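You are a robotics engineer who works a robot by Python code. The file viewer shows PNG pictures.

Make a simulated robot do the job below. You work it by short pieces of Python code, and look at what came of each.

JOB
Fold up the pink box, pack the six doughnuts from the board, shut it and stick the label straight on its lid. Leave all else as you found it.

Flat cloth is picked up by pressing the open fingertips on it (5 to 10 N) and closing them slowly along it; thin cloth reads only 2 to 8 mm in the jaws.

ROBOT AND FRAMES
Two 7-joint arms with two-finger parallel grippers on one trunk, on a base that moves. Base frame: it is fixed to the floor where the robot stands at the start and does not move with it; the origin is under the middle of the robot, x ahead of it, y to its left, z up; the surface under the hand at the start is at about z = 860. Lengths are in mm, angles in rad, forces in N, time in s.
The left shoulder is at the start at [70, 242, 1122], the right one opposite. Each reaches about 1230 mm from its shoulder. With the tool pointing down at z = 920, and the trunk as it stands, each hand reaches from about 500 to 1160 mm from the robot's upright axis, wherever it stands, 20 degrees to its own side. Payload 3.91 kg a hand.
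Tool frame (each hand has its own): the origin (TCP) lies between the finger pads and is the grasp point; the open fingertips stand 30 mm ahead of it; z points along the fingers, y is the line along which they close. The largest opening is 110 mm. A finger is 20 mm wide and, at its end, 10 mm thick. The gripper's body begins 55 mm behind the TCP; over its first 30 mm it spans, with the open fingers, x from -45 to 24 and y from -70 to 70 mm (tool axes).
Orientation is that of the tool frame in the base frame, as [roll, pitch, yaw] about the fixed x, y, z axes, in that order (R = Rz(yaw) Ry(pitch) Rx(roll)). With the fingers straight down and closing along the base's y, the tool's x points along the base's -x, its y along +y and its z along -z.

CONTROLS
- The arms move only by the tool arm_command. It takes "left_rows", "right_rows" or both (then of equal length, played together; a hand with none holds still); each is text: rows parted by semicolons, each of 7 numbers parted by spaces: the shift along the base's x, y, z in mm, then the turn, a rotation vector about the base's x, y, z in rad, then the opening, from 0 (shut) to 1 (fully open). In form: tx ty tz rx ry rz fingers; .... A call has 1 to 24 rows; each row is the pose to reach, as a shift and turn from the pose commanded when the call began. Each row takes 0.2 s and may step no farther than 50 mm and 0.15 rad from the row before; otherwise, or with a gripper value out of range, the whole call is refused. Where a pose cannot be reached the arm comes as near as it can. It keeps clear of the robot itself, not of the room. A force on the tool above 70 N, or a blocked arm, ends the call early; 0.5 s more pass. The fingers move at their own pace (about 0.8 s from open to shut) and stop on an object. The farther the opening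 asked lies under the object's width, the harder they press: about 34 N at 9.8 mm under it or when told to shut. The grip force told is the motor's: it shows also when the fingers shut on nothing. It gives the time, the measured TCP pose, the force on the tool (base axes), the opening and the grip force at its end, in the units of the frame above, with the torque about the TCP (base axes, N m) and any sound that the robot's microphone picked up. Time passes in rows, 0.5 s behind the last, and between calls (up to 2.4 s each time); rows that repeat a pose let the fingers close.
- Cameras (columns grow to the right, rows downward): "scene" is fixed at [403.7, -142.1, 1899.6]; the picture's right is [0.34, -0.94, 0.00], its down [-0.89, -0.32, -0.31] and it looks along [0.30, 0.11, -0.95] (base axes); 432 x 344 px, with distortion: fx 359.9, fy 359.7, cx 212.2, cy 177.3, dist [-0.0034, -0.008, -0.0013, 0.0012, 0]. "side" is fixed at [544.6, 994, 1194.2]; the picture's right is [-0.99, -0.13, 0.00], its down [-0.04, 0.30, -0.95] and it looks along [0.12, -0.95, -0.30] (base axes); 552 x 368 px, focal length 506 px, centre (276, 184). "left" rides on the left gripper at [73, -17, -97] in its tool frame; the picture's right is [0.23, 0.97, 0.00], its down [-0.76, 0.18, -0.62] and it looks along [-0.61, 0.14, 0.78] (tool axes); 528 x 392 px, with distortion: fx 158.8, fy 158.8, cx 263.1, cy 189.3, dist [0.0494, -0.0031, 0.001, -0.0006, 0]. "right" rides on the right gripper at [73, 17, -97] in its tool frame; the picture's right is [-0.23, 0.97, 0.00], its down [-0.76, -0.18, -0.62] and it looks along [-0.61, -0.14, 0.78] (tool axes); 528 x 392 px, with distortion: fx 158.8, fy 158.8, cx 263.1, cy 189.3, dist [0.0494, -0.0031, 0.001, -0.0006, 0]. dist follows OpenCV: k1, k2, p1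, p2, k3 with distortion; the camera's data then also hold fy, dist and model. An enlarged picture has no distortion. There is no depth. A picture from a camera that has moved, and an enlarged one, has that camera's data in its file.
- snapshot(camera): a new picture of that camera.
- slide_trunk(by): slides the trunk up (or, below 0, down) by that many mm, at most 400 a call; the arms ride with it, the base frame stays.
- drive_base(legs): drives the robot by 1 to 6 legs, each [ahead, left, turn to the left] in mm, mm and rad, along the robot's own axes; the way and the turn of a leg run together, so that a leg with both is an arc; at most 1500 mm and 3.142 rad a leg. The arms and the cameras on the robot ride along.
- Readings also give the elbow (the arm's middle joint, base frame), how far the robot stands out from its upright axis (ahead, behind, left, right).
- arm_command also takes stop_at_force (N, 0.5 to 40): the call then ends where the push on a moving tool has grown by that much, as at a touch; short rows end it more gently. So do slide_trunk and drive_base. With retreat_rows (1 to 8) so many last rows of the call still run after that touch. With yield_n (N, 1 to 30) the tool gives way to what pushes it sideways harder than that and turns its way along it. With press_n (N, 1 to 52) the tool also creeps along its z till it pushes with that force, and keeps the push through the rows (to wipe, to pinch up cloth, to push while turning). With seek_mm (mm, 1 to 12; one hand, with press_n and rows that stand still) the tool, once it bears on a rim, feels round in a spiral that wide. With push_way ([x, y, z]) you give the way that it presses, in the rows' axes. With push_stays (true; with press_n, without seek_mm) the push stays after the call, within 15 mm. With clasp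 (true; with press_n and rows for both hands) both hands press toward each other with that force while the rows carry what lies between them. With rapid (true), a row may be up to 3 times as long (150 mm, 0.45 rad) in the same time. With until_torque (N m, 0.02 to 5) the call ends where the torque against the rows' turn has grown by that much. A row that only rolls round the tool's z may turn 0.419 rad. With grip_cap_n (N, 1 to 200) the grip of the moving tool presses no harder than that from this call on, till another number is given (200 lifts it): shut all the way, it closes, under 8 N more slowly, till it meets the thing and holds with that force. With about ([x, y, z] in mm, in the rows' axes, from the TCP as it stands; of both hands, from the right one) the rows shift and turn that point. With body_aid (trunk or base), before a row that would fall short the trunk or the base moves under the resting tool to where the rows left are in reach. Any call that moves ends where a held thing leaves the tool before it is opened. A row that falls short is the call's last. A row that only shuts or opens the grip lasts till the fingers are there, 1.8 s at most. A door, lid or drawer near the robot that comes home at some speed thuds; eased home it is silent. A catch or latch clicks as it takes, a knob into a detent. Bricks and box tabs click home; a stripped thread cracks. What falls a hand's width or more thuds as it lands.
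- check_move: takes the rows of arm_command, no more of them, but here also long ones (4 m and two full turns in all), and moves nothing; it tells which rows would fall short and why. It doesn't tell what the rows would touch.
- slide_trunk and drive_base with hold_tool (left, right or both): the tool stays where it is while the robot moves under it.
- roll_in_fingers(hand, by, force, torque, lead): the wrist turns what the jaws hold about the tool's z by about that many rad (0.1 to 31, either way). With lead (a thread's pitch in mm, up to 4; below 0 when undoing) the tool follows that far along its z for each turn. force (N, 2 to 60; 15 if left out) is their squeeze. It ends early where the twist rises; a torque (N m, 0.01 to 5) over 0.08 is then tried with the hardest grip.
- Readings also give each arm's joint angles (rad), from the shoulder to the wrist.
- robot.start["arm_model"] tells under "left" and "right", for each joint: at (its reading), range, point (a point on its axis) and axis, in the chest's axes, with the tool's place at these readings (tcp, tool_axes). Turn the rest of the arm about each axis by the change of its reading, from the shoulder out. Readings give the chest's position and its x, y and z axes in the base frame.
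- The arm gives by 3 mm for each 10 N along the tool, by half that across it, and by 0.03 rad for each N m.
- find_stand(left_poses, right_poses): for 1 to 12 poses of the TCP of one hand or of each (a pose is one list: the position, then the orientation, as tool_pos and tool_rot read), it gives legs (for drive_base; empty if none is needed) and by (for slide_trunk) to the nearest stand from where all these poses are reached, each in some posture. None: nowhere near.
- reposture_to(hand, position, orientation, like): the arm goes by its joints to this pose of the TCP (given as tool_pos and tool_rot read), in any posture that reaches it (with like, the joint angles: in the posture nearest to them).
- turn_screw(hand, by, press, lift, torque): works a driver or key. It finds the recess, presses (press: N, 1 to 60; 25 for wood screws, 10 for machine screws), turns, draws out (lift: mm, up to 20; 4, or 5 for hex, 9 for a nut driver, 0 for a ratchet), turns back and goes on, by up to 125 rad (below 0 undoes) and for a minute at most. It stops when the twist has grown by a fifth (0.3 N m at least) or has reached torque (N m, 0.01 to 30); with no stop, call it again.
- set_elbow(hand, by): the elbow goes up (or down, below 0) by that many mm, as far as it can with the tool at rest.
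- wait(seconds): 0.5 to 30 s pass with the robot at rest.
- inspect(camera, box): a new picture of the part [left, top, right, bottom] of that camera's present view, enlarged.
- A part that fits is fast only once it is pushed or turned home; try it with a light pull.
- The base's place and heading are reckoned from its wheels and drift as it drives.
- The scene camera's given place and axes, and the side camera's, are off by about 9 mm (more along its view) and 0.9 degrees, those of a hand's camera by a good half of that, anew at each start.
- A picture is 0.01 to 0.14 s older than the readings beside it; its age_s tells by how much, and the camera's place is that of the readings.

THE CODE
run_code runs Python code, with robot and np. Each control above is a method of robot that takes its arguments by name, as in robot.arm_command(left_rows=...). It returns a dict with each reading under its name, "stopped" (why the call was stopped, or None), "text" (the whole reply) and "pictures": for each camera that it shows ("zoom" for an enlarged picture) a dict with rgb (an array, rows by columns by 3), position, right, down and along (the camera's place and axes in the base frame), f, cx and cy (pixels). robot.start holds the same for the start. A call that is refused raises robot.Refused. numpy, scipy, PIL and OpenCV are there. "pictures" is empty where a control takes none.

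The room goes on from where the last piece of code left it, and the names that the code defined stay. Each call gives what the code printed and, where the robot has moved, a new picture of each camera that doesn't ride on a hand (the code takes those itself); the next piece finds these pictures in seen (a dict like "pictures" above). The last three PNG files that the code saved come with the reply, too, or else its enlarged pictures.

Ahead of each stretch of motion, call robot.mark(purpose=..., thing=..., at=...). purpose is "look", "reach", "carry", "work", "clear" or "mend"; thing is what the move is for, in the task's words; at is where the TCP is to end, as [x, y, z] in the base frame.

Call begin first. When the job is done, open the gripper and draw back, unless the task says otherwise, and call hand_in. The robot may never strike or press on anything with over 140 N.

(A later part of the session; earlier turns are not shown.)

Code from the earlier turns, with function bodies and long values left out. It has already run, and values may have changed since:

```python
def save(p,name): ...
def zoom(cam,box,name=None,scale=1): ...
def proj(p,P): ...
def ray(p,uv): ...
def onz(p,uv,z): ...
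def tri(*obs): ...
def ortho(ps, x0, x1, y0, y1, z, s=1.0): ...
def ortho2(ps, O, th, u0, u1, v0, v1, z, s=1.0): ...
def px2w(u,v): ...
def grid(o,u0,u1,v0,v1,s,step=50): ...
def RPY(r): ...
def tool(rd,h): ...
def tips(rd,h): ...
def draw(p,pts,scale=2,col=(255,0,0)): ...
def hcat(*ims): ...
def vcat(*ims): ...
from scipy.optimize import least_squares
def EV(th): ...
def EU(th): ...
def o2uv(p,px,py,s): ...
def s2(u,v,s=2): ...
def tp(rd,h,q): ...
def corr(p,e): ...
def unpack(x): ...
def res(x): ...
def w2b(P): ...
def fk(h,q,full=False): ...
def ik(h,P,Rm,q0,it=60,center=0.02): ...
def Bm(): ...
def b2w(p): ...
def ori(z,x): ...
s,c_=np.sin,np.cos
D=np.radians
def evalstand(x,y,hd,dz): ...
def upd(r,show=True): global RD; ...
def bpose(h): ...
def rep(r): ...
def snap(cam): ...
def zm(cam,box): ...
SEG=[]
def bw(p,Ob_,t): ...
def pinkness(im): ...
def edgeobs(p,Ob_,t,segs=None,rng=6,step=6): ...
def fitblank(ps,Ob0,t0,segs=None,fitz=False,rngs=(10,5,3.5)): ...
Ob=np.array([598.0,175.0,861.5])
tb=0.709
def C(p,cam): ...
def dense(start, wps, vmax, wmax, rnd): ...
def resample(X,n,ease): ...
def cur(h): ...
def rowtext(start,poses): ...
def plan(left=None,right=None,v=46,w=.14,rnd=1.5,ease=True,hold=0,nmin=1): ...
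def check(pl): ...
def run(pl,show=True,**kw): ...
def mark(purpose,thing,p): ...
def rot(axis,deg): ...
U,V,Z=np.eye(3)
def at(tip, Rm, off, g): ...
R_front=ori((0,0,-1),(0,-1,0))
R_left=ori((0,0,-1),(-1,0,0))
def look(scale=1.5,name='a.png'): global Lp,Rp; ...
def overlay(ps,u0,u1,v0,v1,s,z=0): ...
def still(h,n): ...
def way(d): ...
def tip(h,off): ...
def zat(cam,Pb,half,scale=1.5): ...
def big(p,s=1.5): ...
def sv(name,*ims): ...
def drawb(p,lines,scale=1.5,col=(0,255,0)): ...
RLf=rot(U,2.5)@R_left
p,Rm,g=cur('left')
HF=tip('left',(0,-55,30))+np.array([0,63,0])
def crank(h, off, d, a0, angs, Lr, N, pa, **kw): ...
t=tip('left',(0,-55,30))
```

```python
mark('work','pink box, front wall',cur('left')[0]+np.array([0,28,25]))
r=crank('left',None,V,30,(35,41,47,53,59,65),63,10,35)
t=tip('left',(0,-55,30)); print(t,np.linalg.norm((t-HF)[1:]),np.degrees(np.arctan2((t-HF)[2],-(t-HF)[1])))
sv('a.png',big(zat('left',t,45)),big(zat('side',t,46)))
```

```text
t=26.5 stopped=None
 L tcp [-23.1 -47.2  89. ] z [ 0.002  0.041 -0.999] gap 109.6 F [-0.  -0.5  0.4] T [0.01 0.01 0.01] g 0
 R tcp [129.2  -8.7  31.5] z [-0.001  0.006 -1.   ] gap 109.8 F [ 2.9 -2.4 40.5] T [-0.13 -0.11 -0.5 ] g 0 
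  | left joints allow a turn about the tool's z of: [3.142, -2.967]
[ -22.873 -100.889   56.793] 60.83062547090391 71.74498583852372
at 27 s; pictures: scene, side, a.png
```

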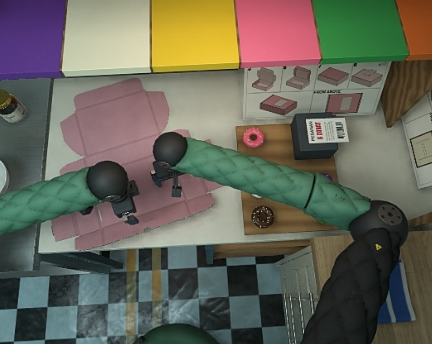

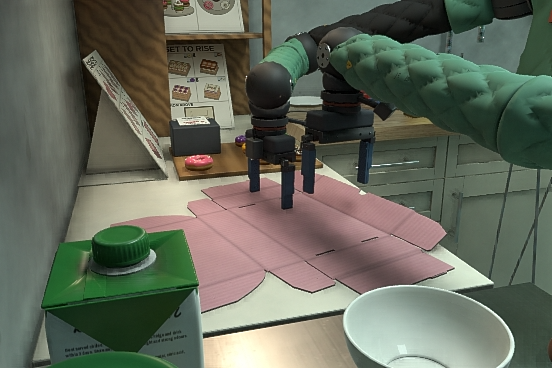

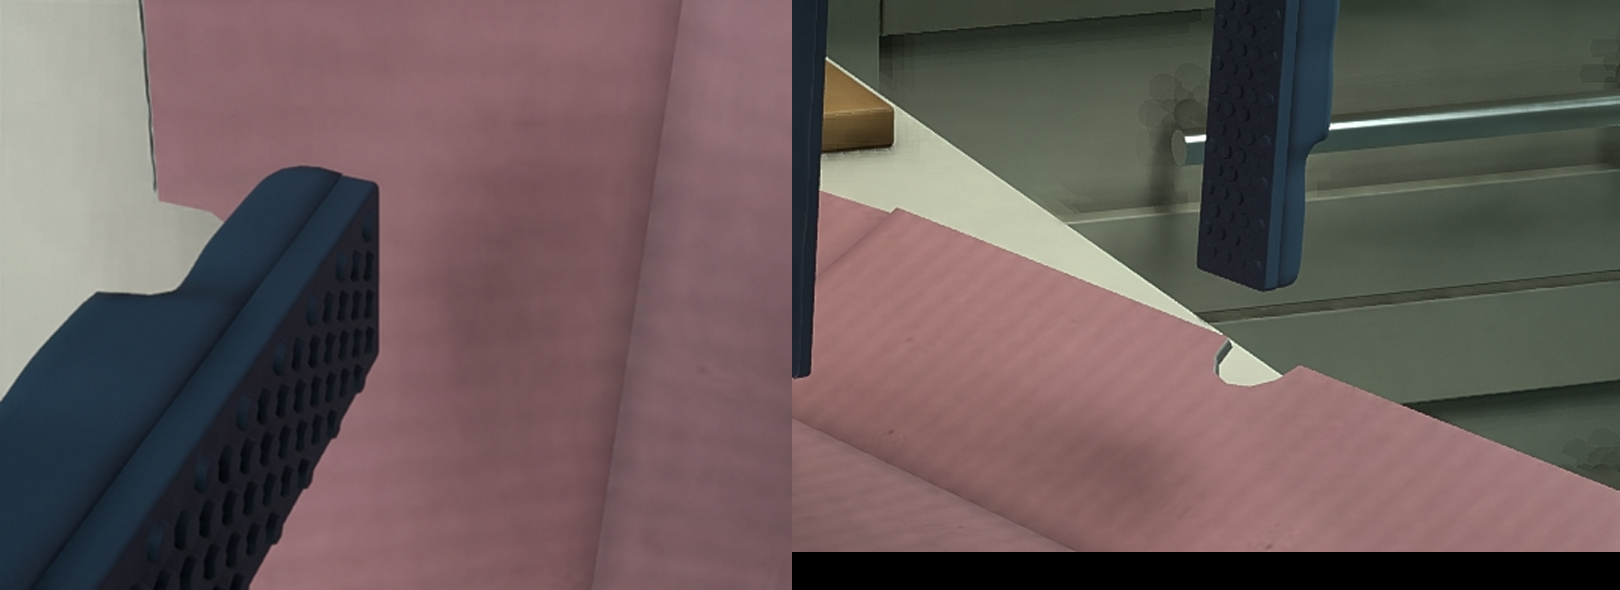

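```python
def T4(R=np.eye(3),t=(0,0,0)):
    M=np.eye(4);M[:3,:3]=R;M[:3,3]=t;return M
def hinge(pt,axis,deg):
    Rm=rot(axis,deg); pt=np.array(pt,float); return T4(Rm,pt-Rm@pt)
HZ=-1.5
A=dict(F=0,B=0,Lid=0,Tk=0,eFL=0,eFR=0,eBL=0,eBR=0,fL=0,fR=0,sL=0,sR=0,tL=0,tR=0,iL=0,iR=0)
BX=dict(du=0,dv=0,yaw=0)
def mir(pl,sg): return [(sg*a,b) for a,b in pl]
def panels(A,BX=BX):
    G=T4(rot(Z,BX['yaw']),(BX['du'],BX['dv'],0)); out={}
    out['floor']=(G,[(-128,-84),(128,-84),(128,84),(-128,84)])
    Fm=G@hinge((0,-84,HZ),-U,A['F']); Bk=G@hinge((0,84,HZ),U,A['B'])
    out['F']=(Fm,[(-125.5,-84),(-125.5,-147),(-11,-147),(0,-136.5),(11,-147),(125.5,-147),(125.5,-84)])
    out['B']=(Bk,[(-125.5,84),(-125.5,147),(125.5,147),(125.5,84)])
    Ld=Bk@hinge((0,147,HZ),U,A['Lid']); out['Lid']=(Ld,[(-117.6,147),(-117.6,312),(117.6,312),(117.6,147)])
    out['Tk']=(Ld@hinge((0,312,HZ),U,A['Tk']),[(-112.3,312),(-112.3,348),(-106,363),(-91,369),(91,369),(106,363),(112.3,348),(112.3,312)])
    ear=[(125.5,87.5),(201,87.5),(204.6,91),(204.6,129),(180,141.2),(125.5,144.5)]
    for sg,n in((1,'R'),(-1,'L')):
        out['eF'+n]=(Fm@hinge((sg*125.5,0,HZ),-sg*V,A['eF'+n]),[(sg*a,-b) for a,b in ear])
        out['eB'+n]=(Bk@hinge((sg*125.5,0,HZ),-sg*V,A['eB'+n]),mir(ear,sg))
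        out['f'+n]=(Ld@hinge((sg*117.6,0,HZ),-sg*V,A['f'+n]),mir([(117.6,149),(126,150.5),(136,157),(146,169),(157,187),(170.6,220),(170.6,285.3),(117.6,305)],sg))
        Sm=G@hinge((sg*128,0,HZ),-sg*V,A['s'+n]); out['s'+n]=(Sm,mir([(128,-85.5),(191.3,-85.5),(191.3,85.5),(128,85.5)],sg))
        Tm=Sm@hinge((sg*191.3,0,HZ),-sg*V,A['t'+n]); out['t'+n]=(Tm,mir([(191.3,-82),(198,-81.5),(198,81.5),(191.3,82)],sg))
        out['i'+n]=(Tm@hinge((sg*198,0,HZ),-sg*V,A['i'+n]),mir([(198,-81.5),(258.6,-78.1),(258.6,-60),(261.5,-59),(261.5,-30),(258.6,-29),(258.6,29),(261.5,30),(261.5,59),(258.6,60),(258.6,78.1),(198,81.5)],sg))
    return out
def pp(name,uv,A_=None,z=0):
    M=panels(A_ or A,BX)[name][0]; return (M@np.array([uv[0],uv[1],z,1.]))[:3]
def wire(A_=None,only=None):
    out=[]
    for k,(M,pl) in panels(A_ or A,BX).items():
        if only and k not in only: continue
        P=np.array([[a,b,0,1.] for a,b in pl+pl[:1]]); out.append((P@M.T)[:,:3])
    return out
def fitpts(obs,keys,bxkeys=()):
    # obs: (picture,(px,py),scale,panel,(u,v))
    def rs(x):
        for k,v in zip(keys,x): A[k]=v
        for k,v in zip(bxkeys,x[len(keys):]): BX[k]=v
        return np.concatenate([proj(p,b2w(pp(n,uv)))[0]-s2(*px,sc_) for p,px,sc_,n,uv in obs])
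    so=least_squares(rs,[A[k] for k in keys]+[BX[k] for k in bxkeys],diff_step=None,x_scale=1.0)
    print({k:round(A[k],1) for k in keys},{k:round(v,2) for k,v in BX.items()},np.round(rs(so.x),1))
def views(name='a.png',sidebox=[180,120,500,333],scenebox=[40,100,240,259],only=None):
    global Pd,Ps
    Pd=zm('side',sidebox); Ps=zm('scene',scenebox)
    sv(name,drawb(Pd,wire(only=only),1.6),drawb(Ps,wire(only=only),1.7))
Tn=[zm('scene',[u,v,u+72,v+57]) for u in(36,100,164) for v in(70,120,170,215)]
keep=[sg for sg in SEG if min(sg[0][1],sg[1][1])>-85]
o_,t_,n_,m_=fitblank(Tn,Ob,tb,segs=keep,rngs=(8,4)); print(w2b(o_),np.degrees(t_-tb),n_,m_)
BX.update(du=w2b(o_)[0],dv=w2b(o_)[1],yaw=np.degrees(t_-tb))
A['F']=30
views()
```

```text
[ 0.408  4.457 -0.   ] -1.1062764320650738 122 0.24633886430174812
at 27 s; pictures: a.png
```

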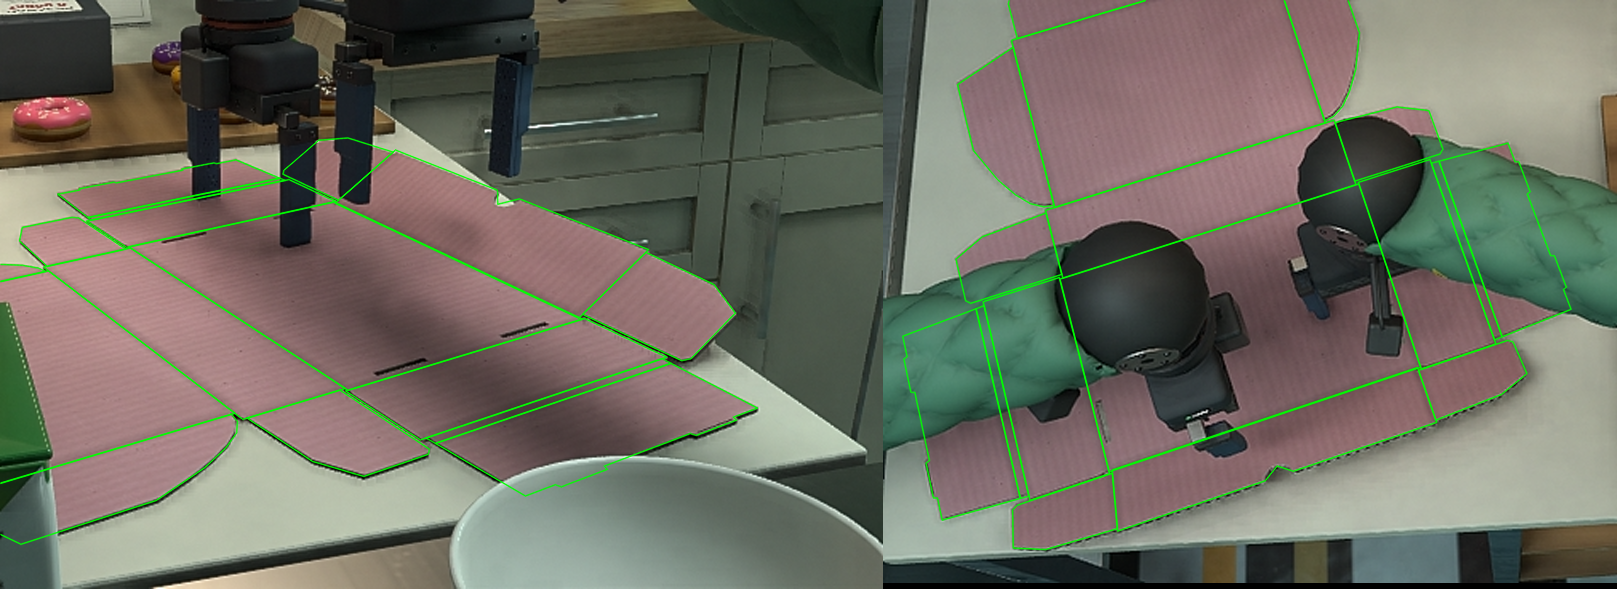

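```python
hv=-79.1
def corner(a,Lr=63): return np.array([-Lr*c_(D(a))-1.5*s(D(a)), 0.2+Lr*s(D(a))-1.5*c_(D(a))])
off=(0,-55,30)
tps=[(-23,-130,50),(-23,-141,40),(-23,-140,14)]
for a,dz in((30,17),(40,16),(50,15),(60,14),(70,13.5),(80,13),(90,13)):
    k=corner(a); tps.append((-23,hv+k[0]+.7,k[1]-dz))
tps+=[(-23,-63.5,48)]
mark('work','pink box, front wall',at(tps[-1],RLf,off,110)[0])
r=run(plan(left=[at(t,RLf,off,110) for t in tps],v=14,rnd=.6))
print(tip('left',off))
A['F']=108; views('a.png',only=['F','eFL','eFR','floor'])
r=run(plan(left=[at((-23,-92,52),RLf,off,110)],v=14))
A['F']=88; views('b.png',only=['F','eFL','eFR','floor'])
```

```text
t=29.7 stopped=None
 L tcp [-24.  -13.4  82.9] z [ 0.001  0.038 -0.999] gap 109.6 F [ 0.6 -4.5  1.8] T [-0.2  -0.04  0.08] g 0
 R tcp [129.2  -8.7  31.5] z [-0.001  0.006 -1.   ] gap 109.8 F [ 2.6 -0.7 37.8] T [-0.12 -0.11 -0.46] g 0 
  | left joints allow a turn about the tool's z of: [2.967, -3.142]
[-24.073 -67.231  50.854]
t=30.4 stopped=None
 L tcp [-24.5 -35.3  82.5] z [-0.     0.047 -0.999] gap 109.6 F [ 0.8 -1.9  0.3] T [-0.02 -0.07  0.03] g 0
 R tcp [129.2  -8.7  31.5] z [-0.001  0.006 -1.   ] gap 109.8 F [ 2.8 -1.1 39. ] T [-0.11 -0.1  -0.49] g 0 
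  | left joints allow a turn about the tool's z of: [3.142, -3.142]
at 30 s; pictures: scene, side, a.png, b.png
```

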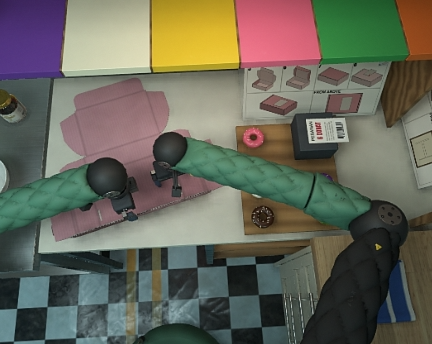

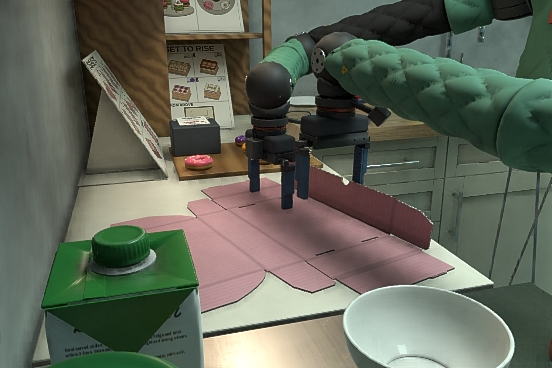

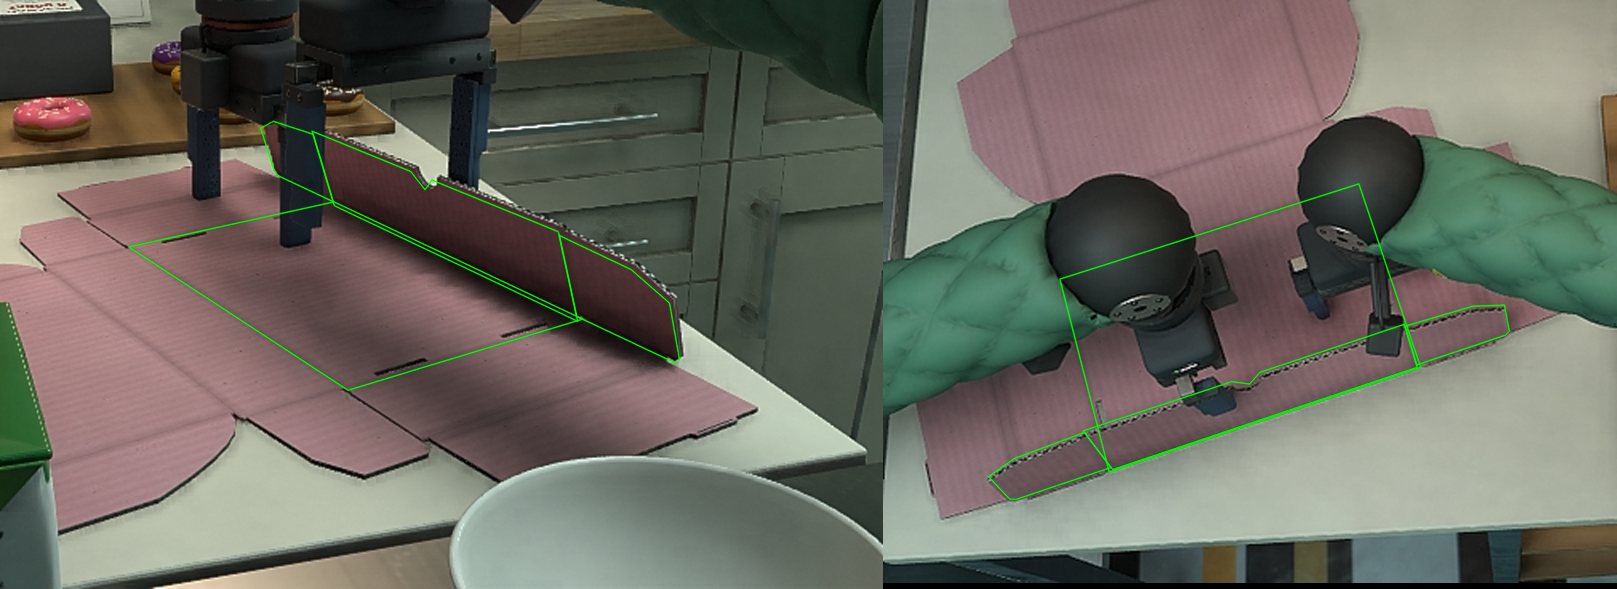

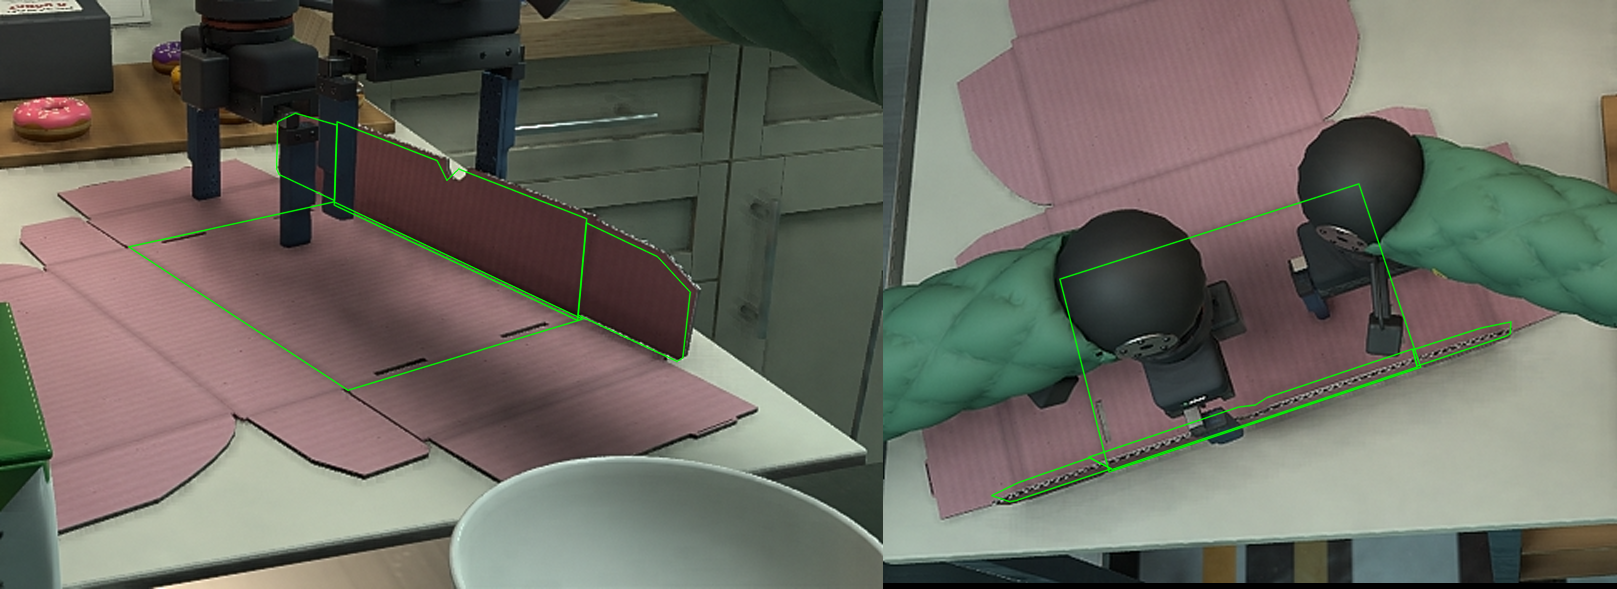

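```python
def onface(a,rad): return (-23,hv-rad*c_(D(a))-1.5*s(D(a))+1.5, 0.2+rad*s(D(a))-1.5*c_(D(a))-1)
tps=[onface(a,51) for a in (90,102,114,126,137)]
mark('work','pink box, front wall',at(tps[-1],RLf,off,110)[0])
r=run(plan(left=[at(t,RLf,off,110) for t in tps],v=16,rnd=.6,hold=1))
print(tip('left',off))
A['F']=135; views('a.png',only=['F','eFL','eFR','floor'])
r=run(plan(left=[at(onface(120,54),RLf,off,110),at(onface(100,56),RLf,off,110),at((-23,-100,56),RLf,off,110)],v=20))
A['F']=85; views('b.png',only=['F','eFL','eFR','floor'])
```

```text
t=31.8 stopped=None
 L tcp [-22.8  10.   68.5] z [-0.002  0.038 -0.999] gap 109.6 F [-0.9 -4.1  2.6] T [-0.25 -0.03 -0.04] g 0
 R tcp [129.1  -8.6  31.5] z [-0.001  0.006 -1.   ] gap 109.8 F [ 2.5 -0.2 37.3] T [-0.13 -0.07 -0.47] g 0 
  | left joints allow a turn about the tool's z of: [2.967, -3.142]
[-22.924 -43.879  36.454]
t=33.3 stopped=None
 L tcp [-21.4 -45.3  86.5] z [ 0.003  0.055 -0.999] gap 109.6 F [-0.  -0.6 -0.5] T [ 0.    0.   -0.01] g 0
 R tcp [129.1  -8.6  31.5] z [-0.001  0.006 -1.   ] gap 109.8 F [ 2.6 -0.9 37.1] T [-0.11 -0.07 -0.49] g 0 
  | left joints allow a turn about the tool's z of: [3.142, -2.967]
at 33 s; pictures: scene, side, a.png, b.png
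```

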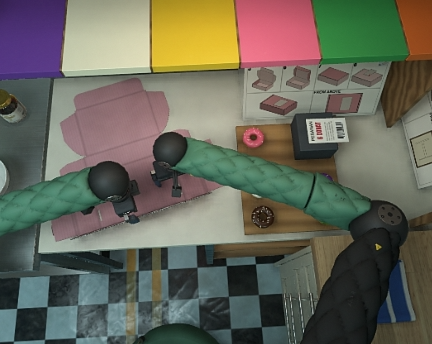

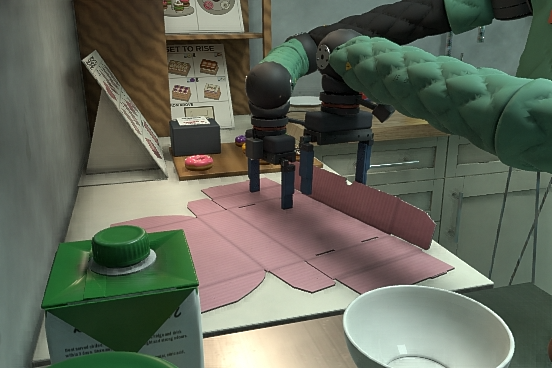

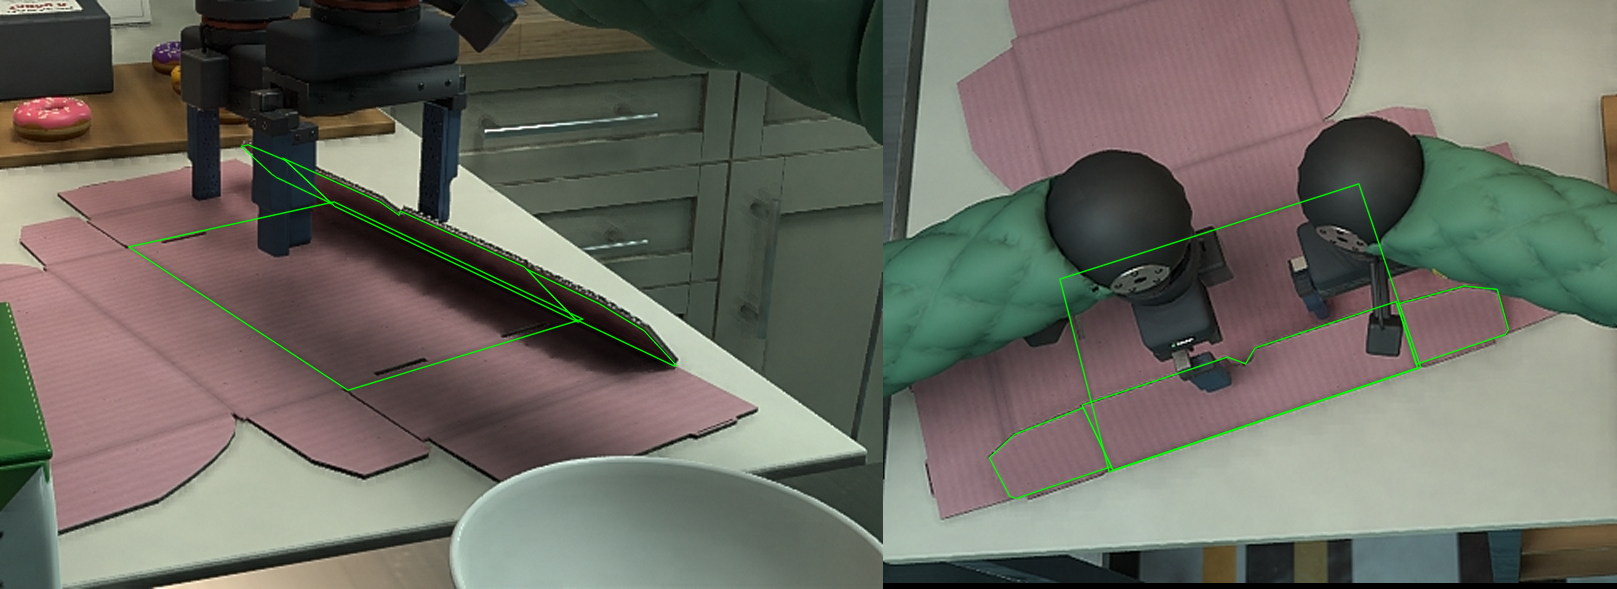

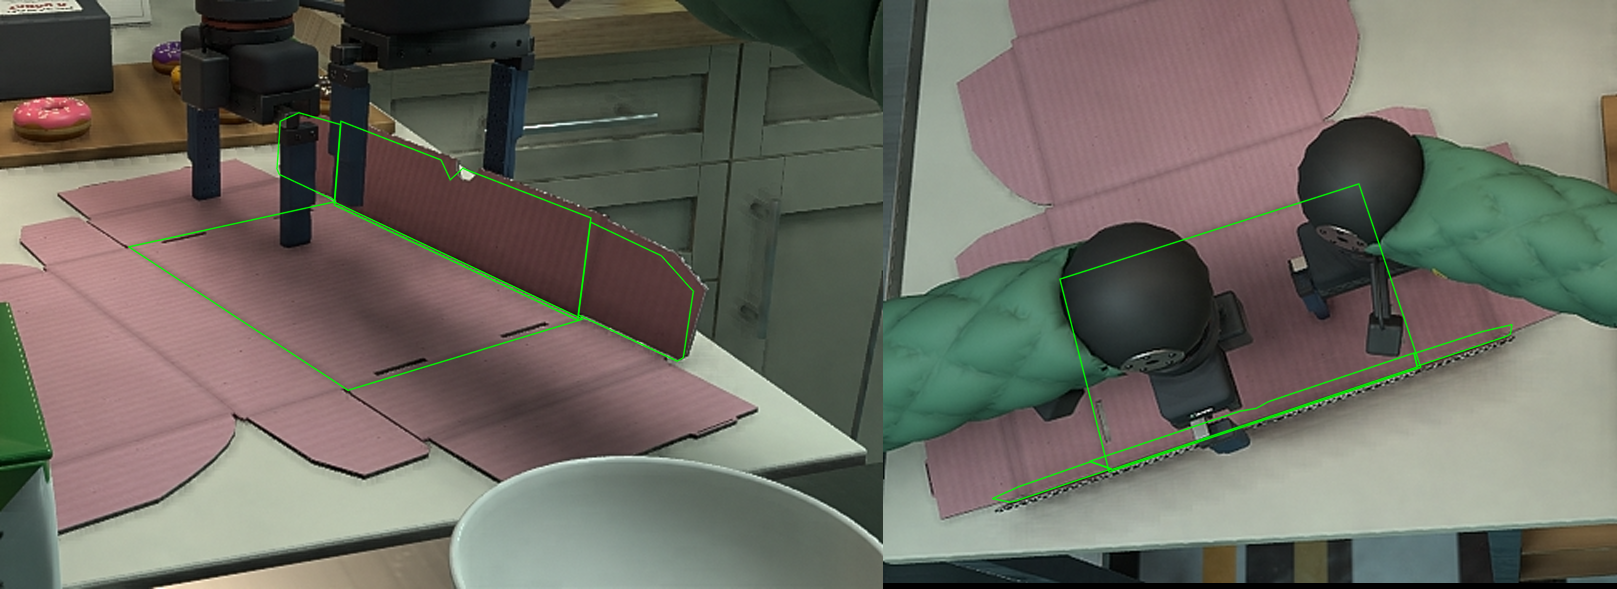

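```python
r=upd(robot.wait(seconds=1.5))
t=tip('left',off); print(t)
sv('a.png',big(zat('left',t,45)),big(zat('side',t,46)))
A['F']=73; views('b.png',only=['F','eFL','eFR','floor'])
```

```text
t=34.8 stopped=None
 L tcp [-21.8 -45.5  86.6] z [ 0.003  0.054 -0.999] gap 109.6 F [-0.1  0.2 -0.3] T [-0.03 -0.02  0.03] g 0
 R tcp [129.1  -8.6  31.5] z [-0.001  0.006 -1.   ] gap 109.8 F [ 2.7 -1.1 37.7] T [-0.13 -0.06 -0.55] g 0 
[-21.868 -98.807  53.697]
at 35 s; pictures: scene, side, a.png, b.png
```

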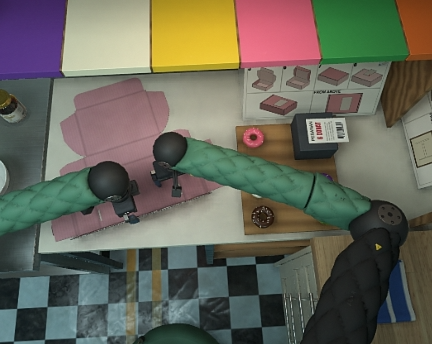

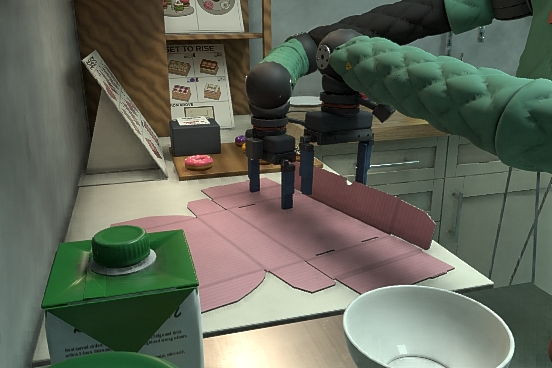

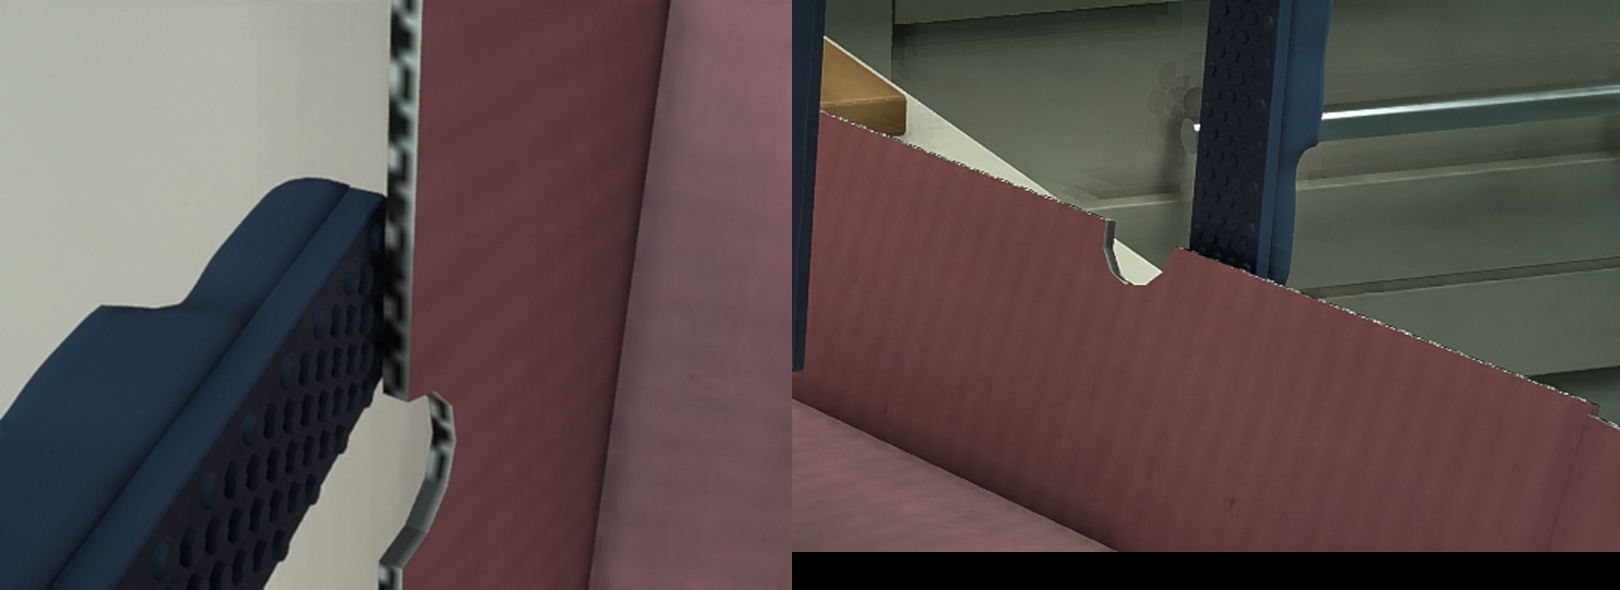

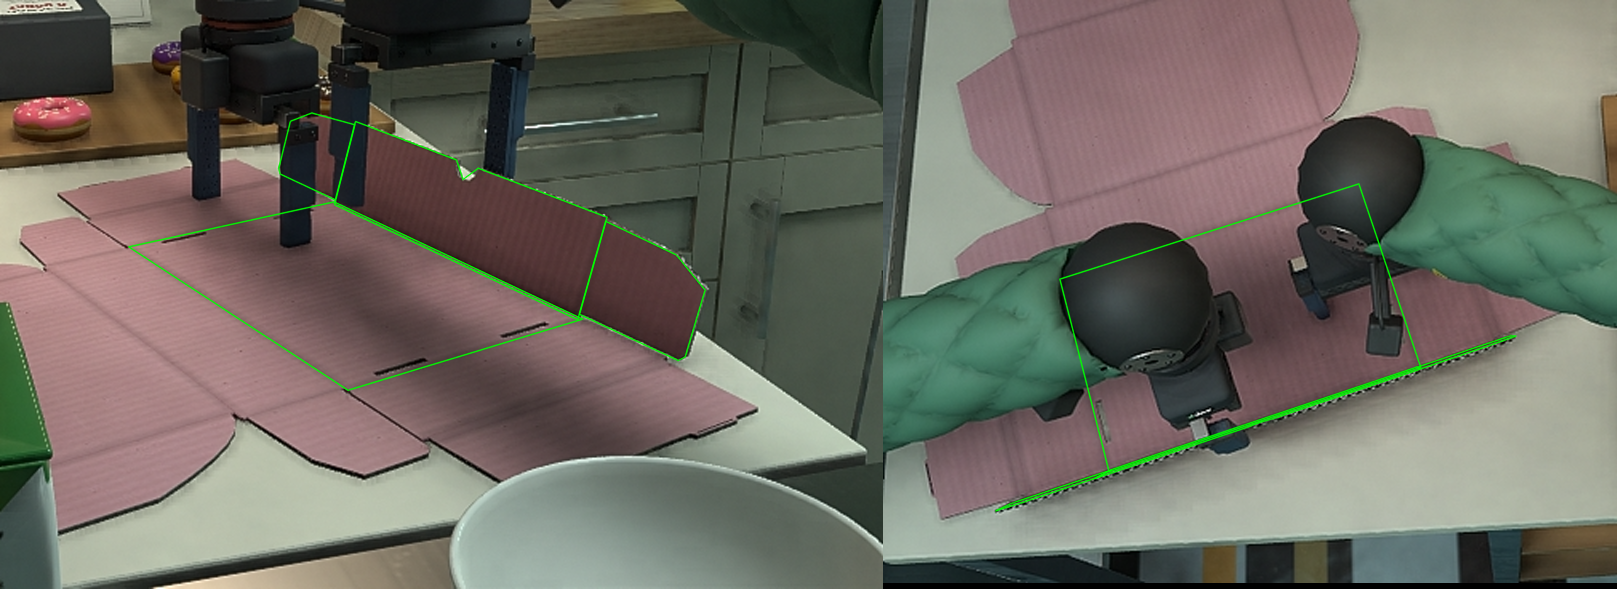

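```python
tps=[onface(a,rd) for a,rd in ((90,51),(105,50),(120,50),(135,49),(148,49),(160,49))]
tps[-1]=np.array(tps[-1])+[0,0,-1.5]
mark('work','pink box, front wall',at(tps[-1],RLf,off,110)[0])
r=run(plan(left=[at(t,RLf,off,110) for t in tps],v=18,rnd=.6,hold=1))
print(tip('left',off))
A['F']=158; views('a.png',only=['F','eFL','eFR','floor'])
tps=[onface(140,51),onface(120,52),onface(100,52),(-40,-102,46),(-110,-108,42),(-178,-102,41)]
mark('reach','pink box, front left ear',at(tps[-1],RLf,off,110)[0])
r=run(plan(left=[at(t,RLf,off,110) for t in tps],v=30,rnd=1))
A['F']=85; views('b.png',only=['F','eFL','eFR','floor'])
```

```text
t=36.6 stopped=None
 L tcp [-22.5  18.4  56.4] z [ 0.003  0.001 -1.   ] gap 109.6 F [-0.4 -9.7 20.2] T [-1.49 -0.03  0.  ] g 0
 R tcp [129.1  -8.6  31.5] z [-0.001  0.006 -1.   ] gap 109.8 F [ 3.  -1.1 40.1] T [-0.13 -0.1  -0.49] g 0 
  | left joints allow a turn about the tool's z of: [2.967, -3.316]
[-22.772 -36.567  26.368]
t=40.9 stopped=None
 L tcp [-177.2  -46.2   65.4] z [-0.004  0.085 -0.996] gap 109.6 F [-0.2 -0.1  0.8] T [ 0.01 -0.02  0.04] g 0
 R tcp [129.   -8.6  31.5] z [-0.     0.005 -1.   ] gap 109.8 F [ 5.1 -1.2 37.7] T [-0.11 -0.08 -0.52] g 0 
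  | left joints allow a turn about the tool's z of: [2.967, -3.142]
at 41 s; pictures: scene, side, a.png, b.png
```

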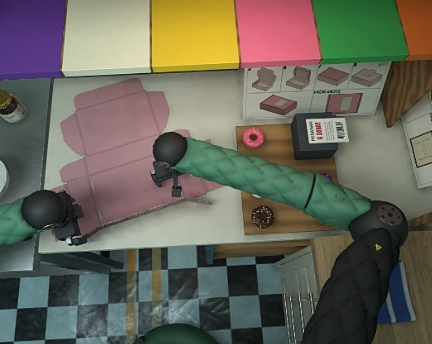

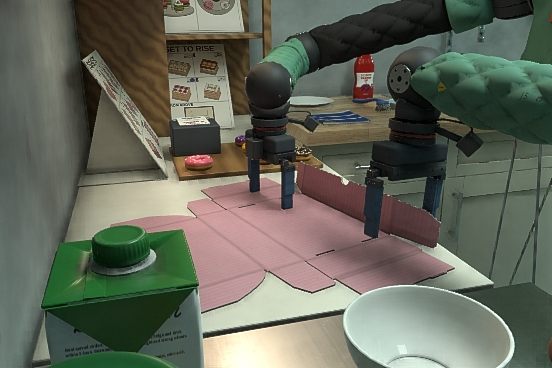

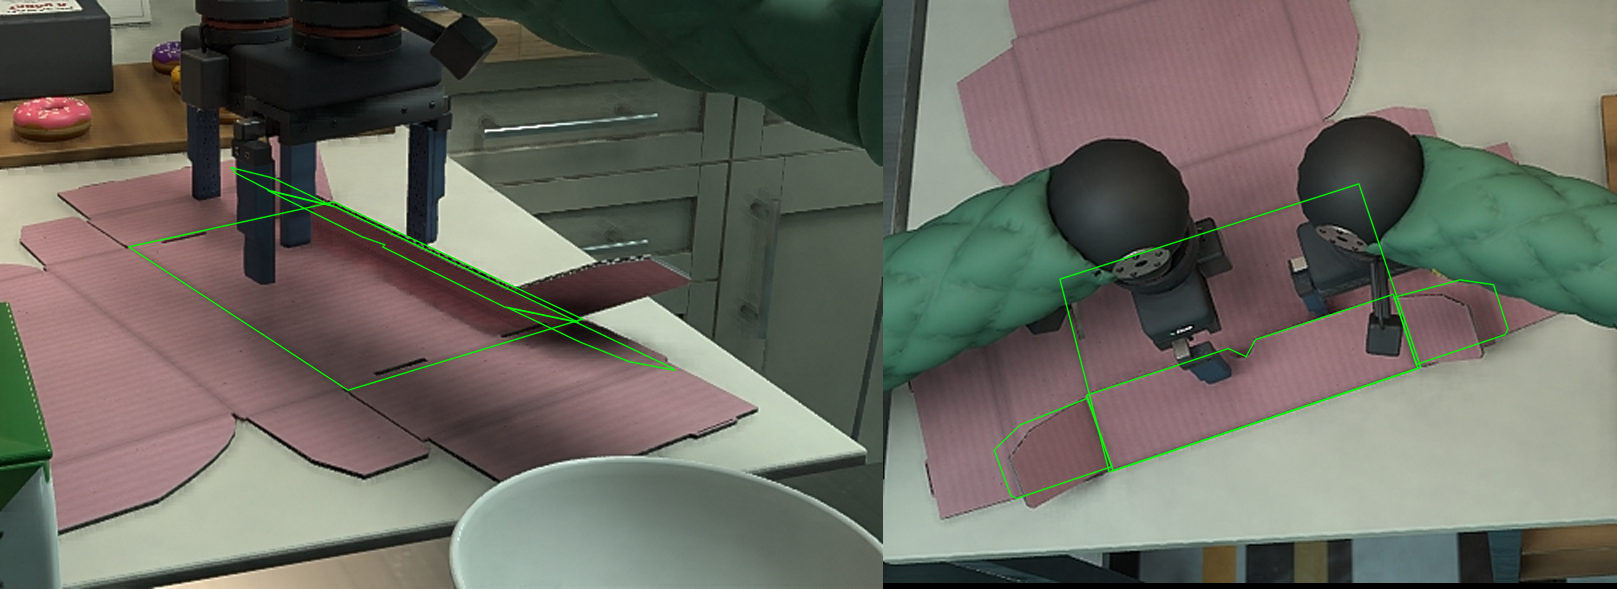

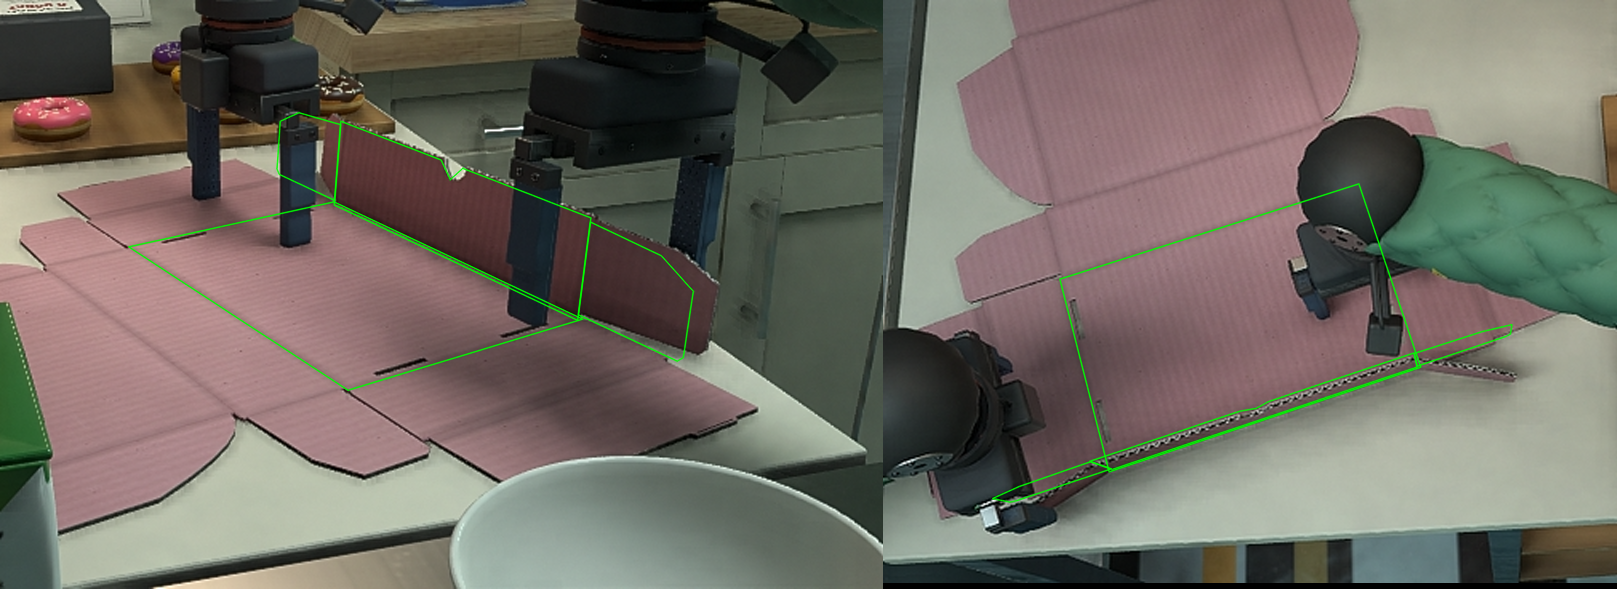

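```python
def earpath(H,sgu,sgv,phis,r=52,z=41,hw=(10,5),defl=9):
    # H: hinge (u,v) at the contact height; sgu: side (-1 left), sgv: +1 if the ear swings toward +v
    out=[]
    for ph in phis:
        a=D(ph); d=np.array([sgu*c_(a),sgv*s(a)]); n=np.array([sgu*s(a),-sgv*c_(a)])
        cc=np.array(H,float)+[0,sgv*defl*c_(a)*min(1,max(0,(ph+15)/30))]+r*d+(1.5+hw[0]*abs(n[0])+hw[1]*abs(n[1]))*n
        out.append(np.r_[cc,z])
    return out
RL0=rot(U,1)@R_left
offc=(0,-60,30)
tps=earpath((-126.7,-86),-1,1,[0,20,40,60,80,100,120,140,155])
print(np.round(tps))
mark('work','pink box, front left ear',at(tps[-1],RL0,offc,110)[0])
r=run(plan(left=[at(t,RL0,offc,110) for t in tps],v=18,rnd=.6,hold=2))
print(tip('left',offc))
A.update(F=72,eFL=155,eFR=-25); views('a.png',only=['F','eFL','eFR','floor'])
look(name='b.png')
```

```text
[[-179.  -88.   41.]
 [-179.  -69.   41.]
 [-174.  -55.   41.]
 [-164.  -43.   41.]
 [-148.  -35.   41.]
 [-130.  -34.   41.]
 [-112.  -39.   41.]
 [ -94.  -50.   41.]
 [ -84.  -63.   41.]]
t=43.6 stopped=None
 L tcp [-82.6  -3.2  72.7] z [-0.003  0.02  -1.   ] gap 109.5 F [-1.5 -0.3 -0.4] T [ 0.    0.   -0.02] g 0
 R tcp [129.   -8.6  31.5] z [-0.     0.005 -1.   ] gap 109.8 F [ 4.2 -1.9 37.7] T [-0.15 -0.05 -0.47] g 0 
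  | left joints allow a turn about the tool's z of: [2.967, -3.142]
[-82.609 -62.602  41.53 ]
at 44 s; pictures: scene, side, a.png, b.png
```

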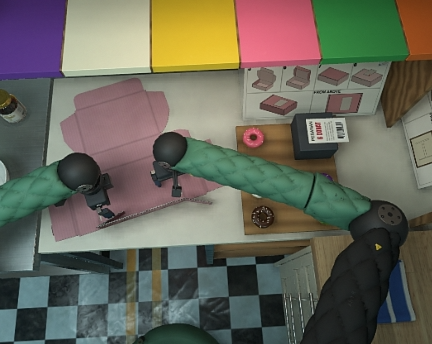

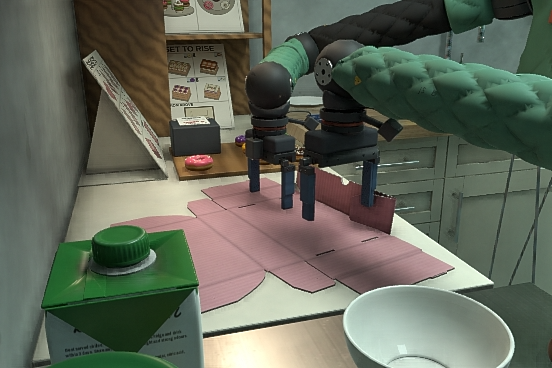

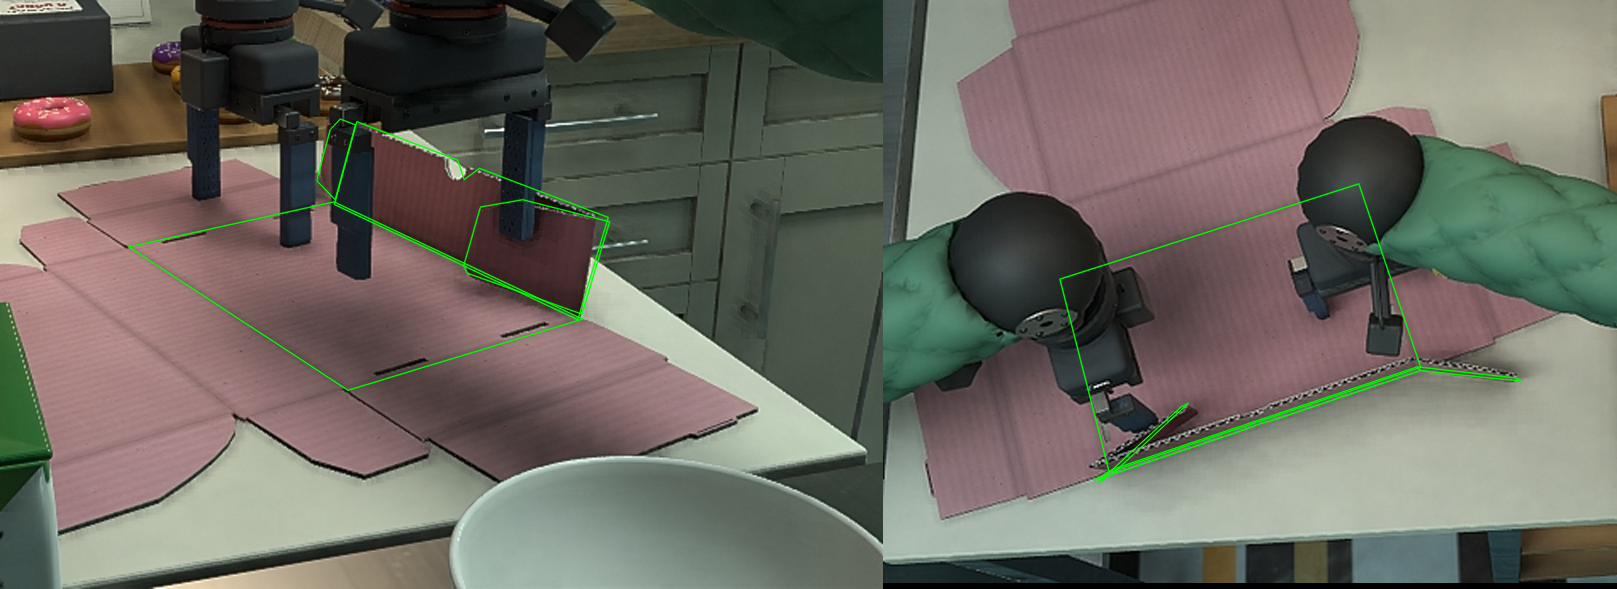

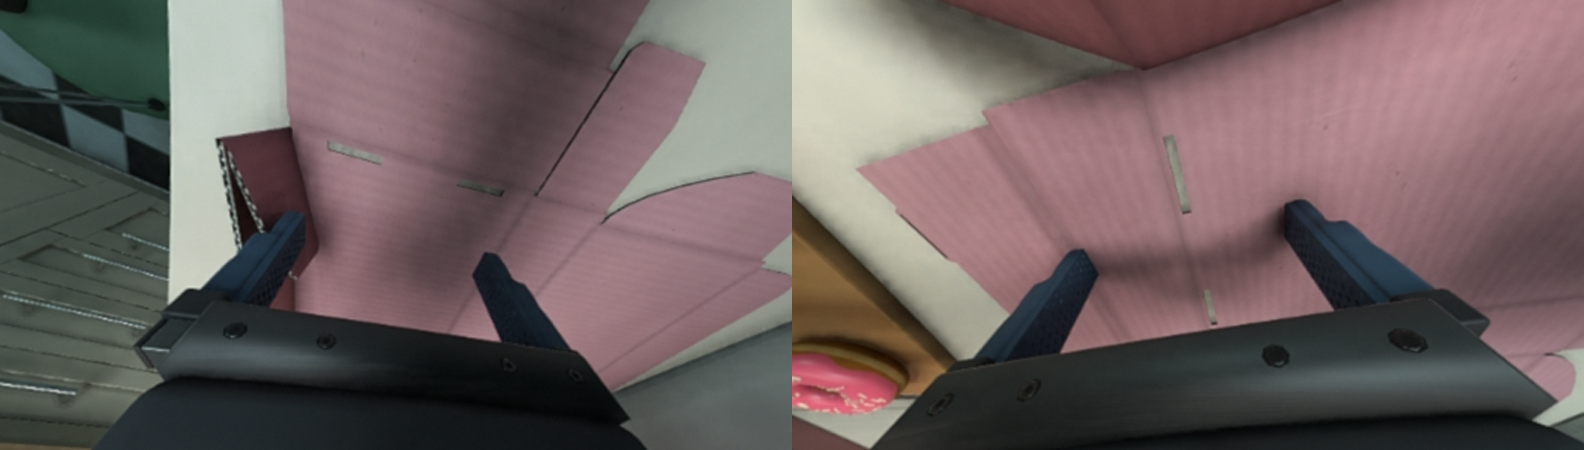

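```python
def rebase():
    global Ob,tb
    Ob=b2w((BX['du'],BX['dv'],0)); tb=tb+D(BX['yaw']); BX.update(du=0,dv=0,yaw=0)
mark('work','pink box, front left ear',cur('left')[0]+[2,-7,0])
r=run(plan(left=[at((-81,-70,41),RL0,offc,110)],v=5,hold=1))
rebase()
RLs=rot(V,-2.5)@R_front; offL=(0,55,30)
pre=at((-176,255,7),RLs,offL,110)
Rmid=rot(Z,25)@R_left
pl=plan(left=[at((-88,-58,50),RL0,offc,110),at((-95,-45,85),RL0,offc,110),((-110,120,115),rot(Z,50)@R_left,110),(pre[0]+[0,0,40],RLs,110),pre])
check(pl)
mark('reach','pink box, lid',pre[0])
r=run(pl)
print(tip('left',offL))
A.update(F=80,eFL=90); views('a.png',scenebox=[40,70,250,237])
look(name='b.png')
```

```text
t=44.4 stopped=None
 L tcp [-80.5  -8.9  71.3] z [-0.003  0.02  -1.   ] gap 109.5 F [-0.3  0.7  1.3] T [-0.01 -0.04  0.03] g 0
 R tcp [129.   -8.6  31.5] z [-0.     0.006 -1.   ] gap 109.8 F [ 3.7 -0.6 37.7] T [-0.1  -0.05 -0.47] g 0 
  | left joints allow a turn about the tool's z of: [2.967, -3.142]
15 rows: every row is in reach
t=48.5 stopped=None
 L tcp [-124.9  253.2   41.6] z [ 0.048  0.004 -0.999] gap 109.6 F [-0.3  0.7 -0.2] T [-0.03 -0.   -0.03] g 0
 R tcp [128.8 -10.5  31.5] z [-0.001  0.006 -1.   ] gap 109.8 F [ 3.  -0.1 36. ] T [-0.11 -0.09 -0.49] g 0 
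  | left joints allow a turn about the tool's z of: [3.84, -2.443]
[-178.368  253.565    9.018]
at 49 s; pictures: scene, side, a.png, b.png
```

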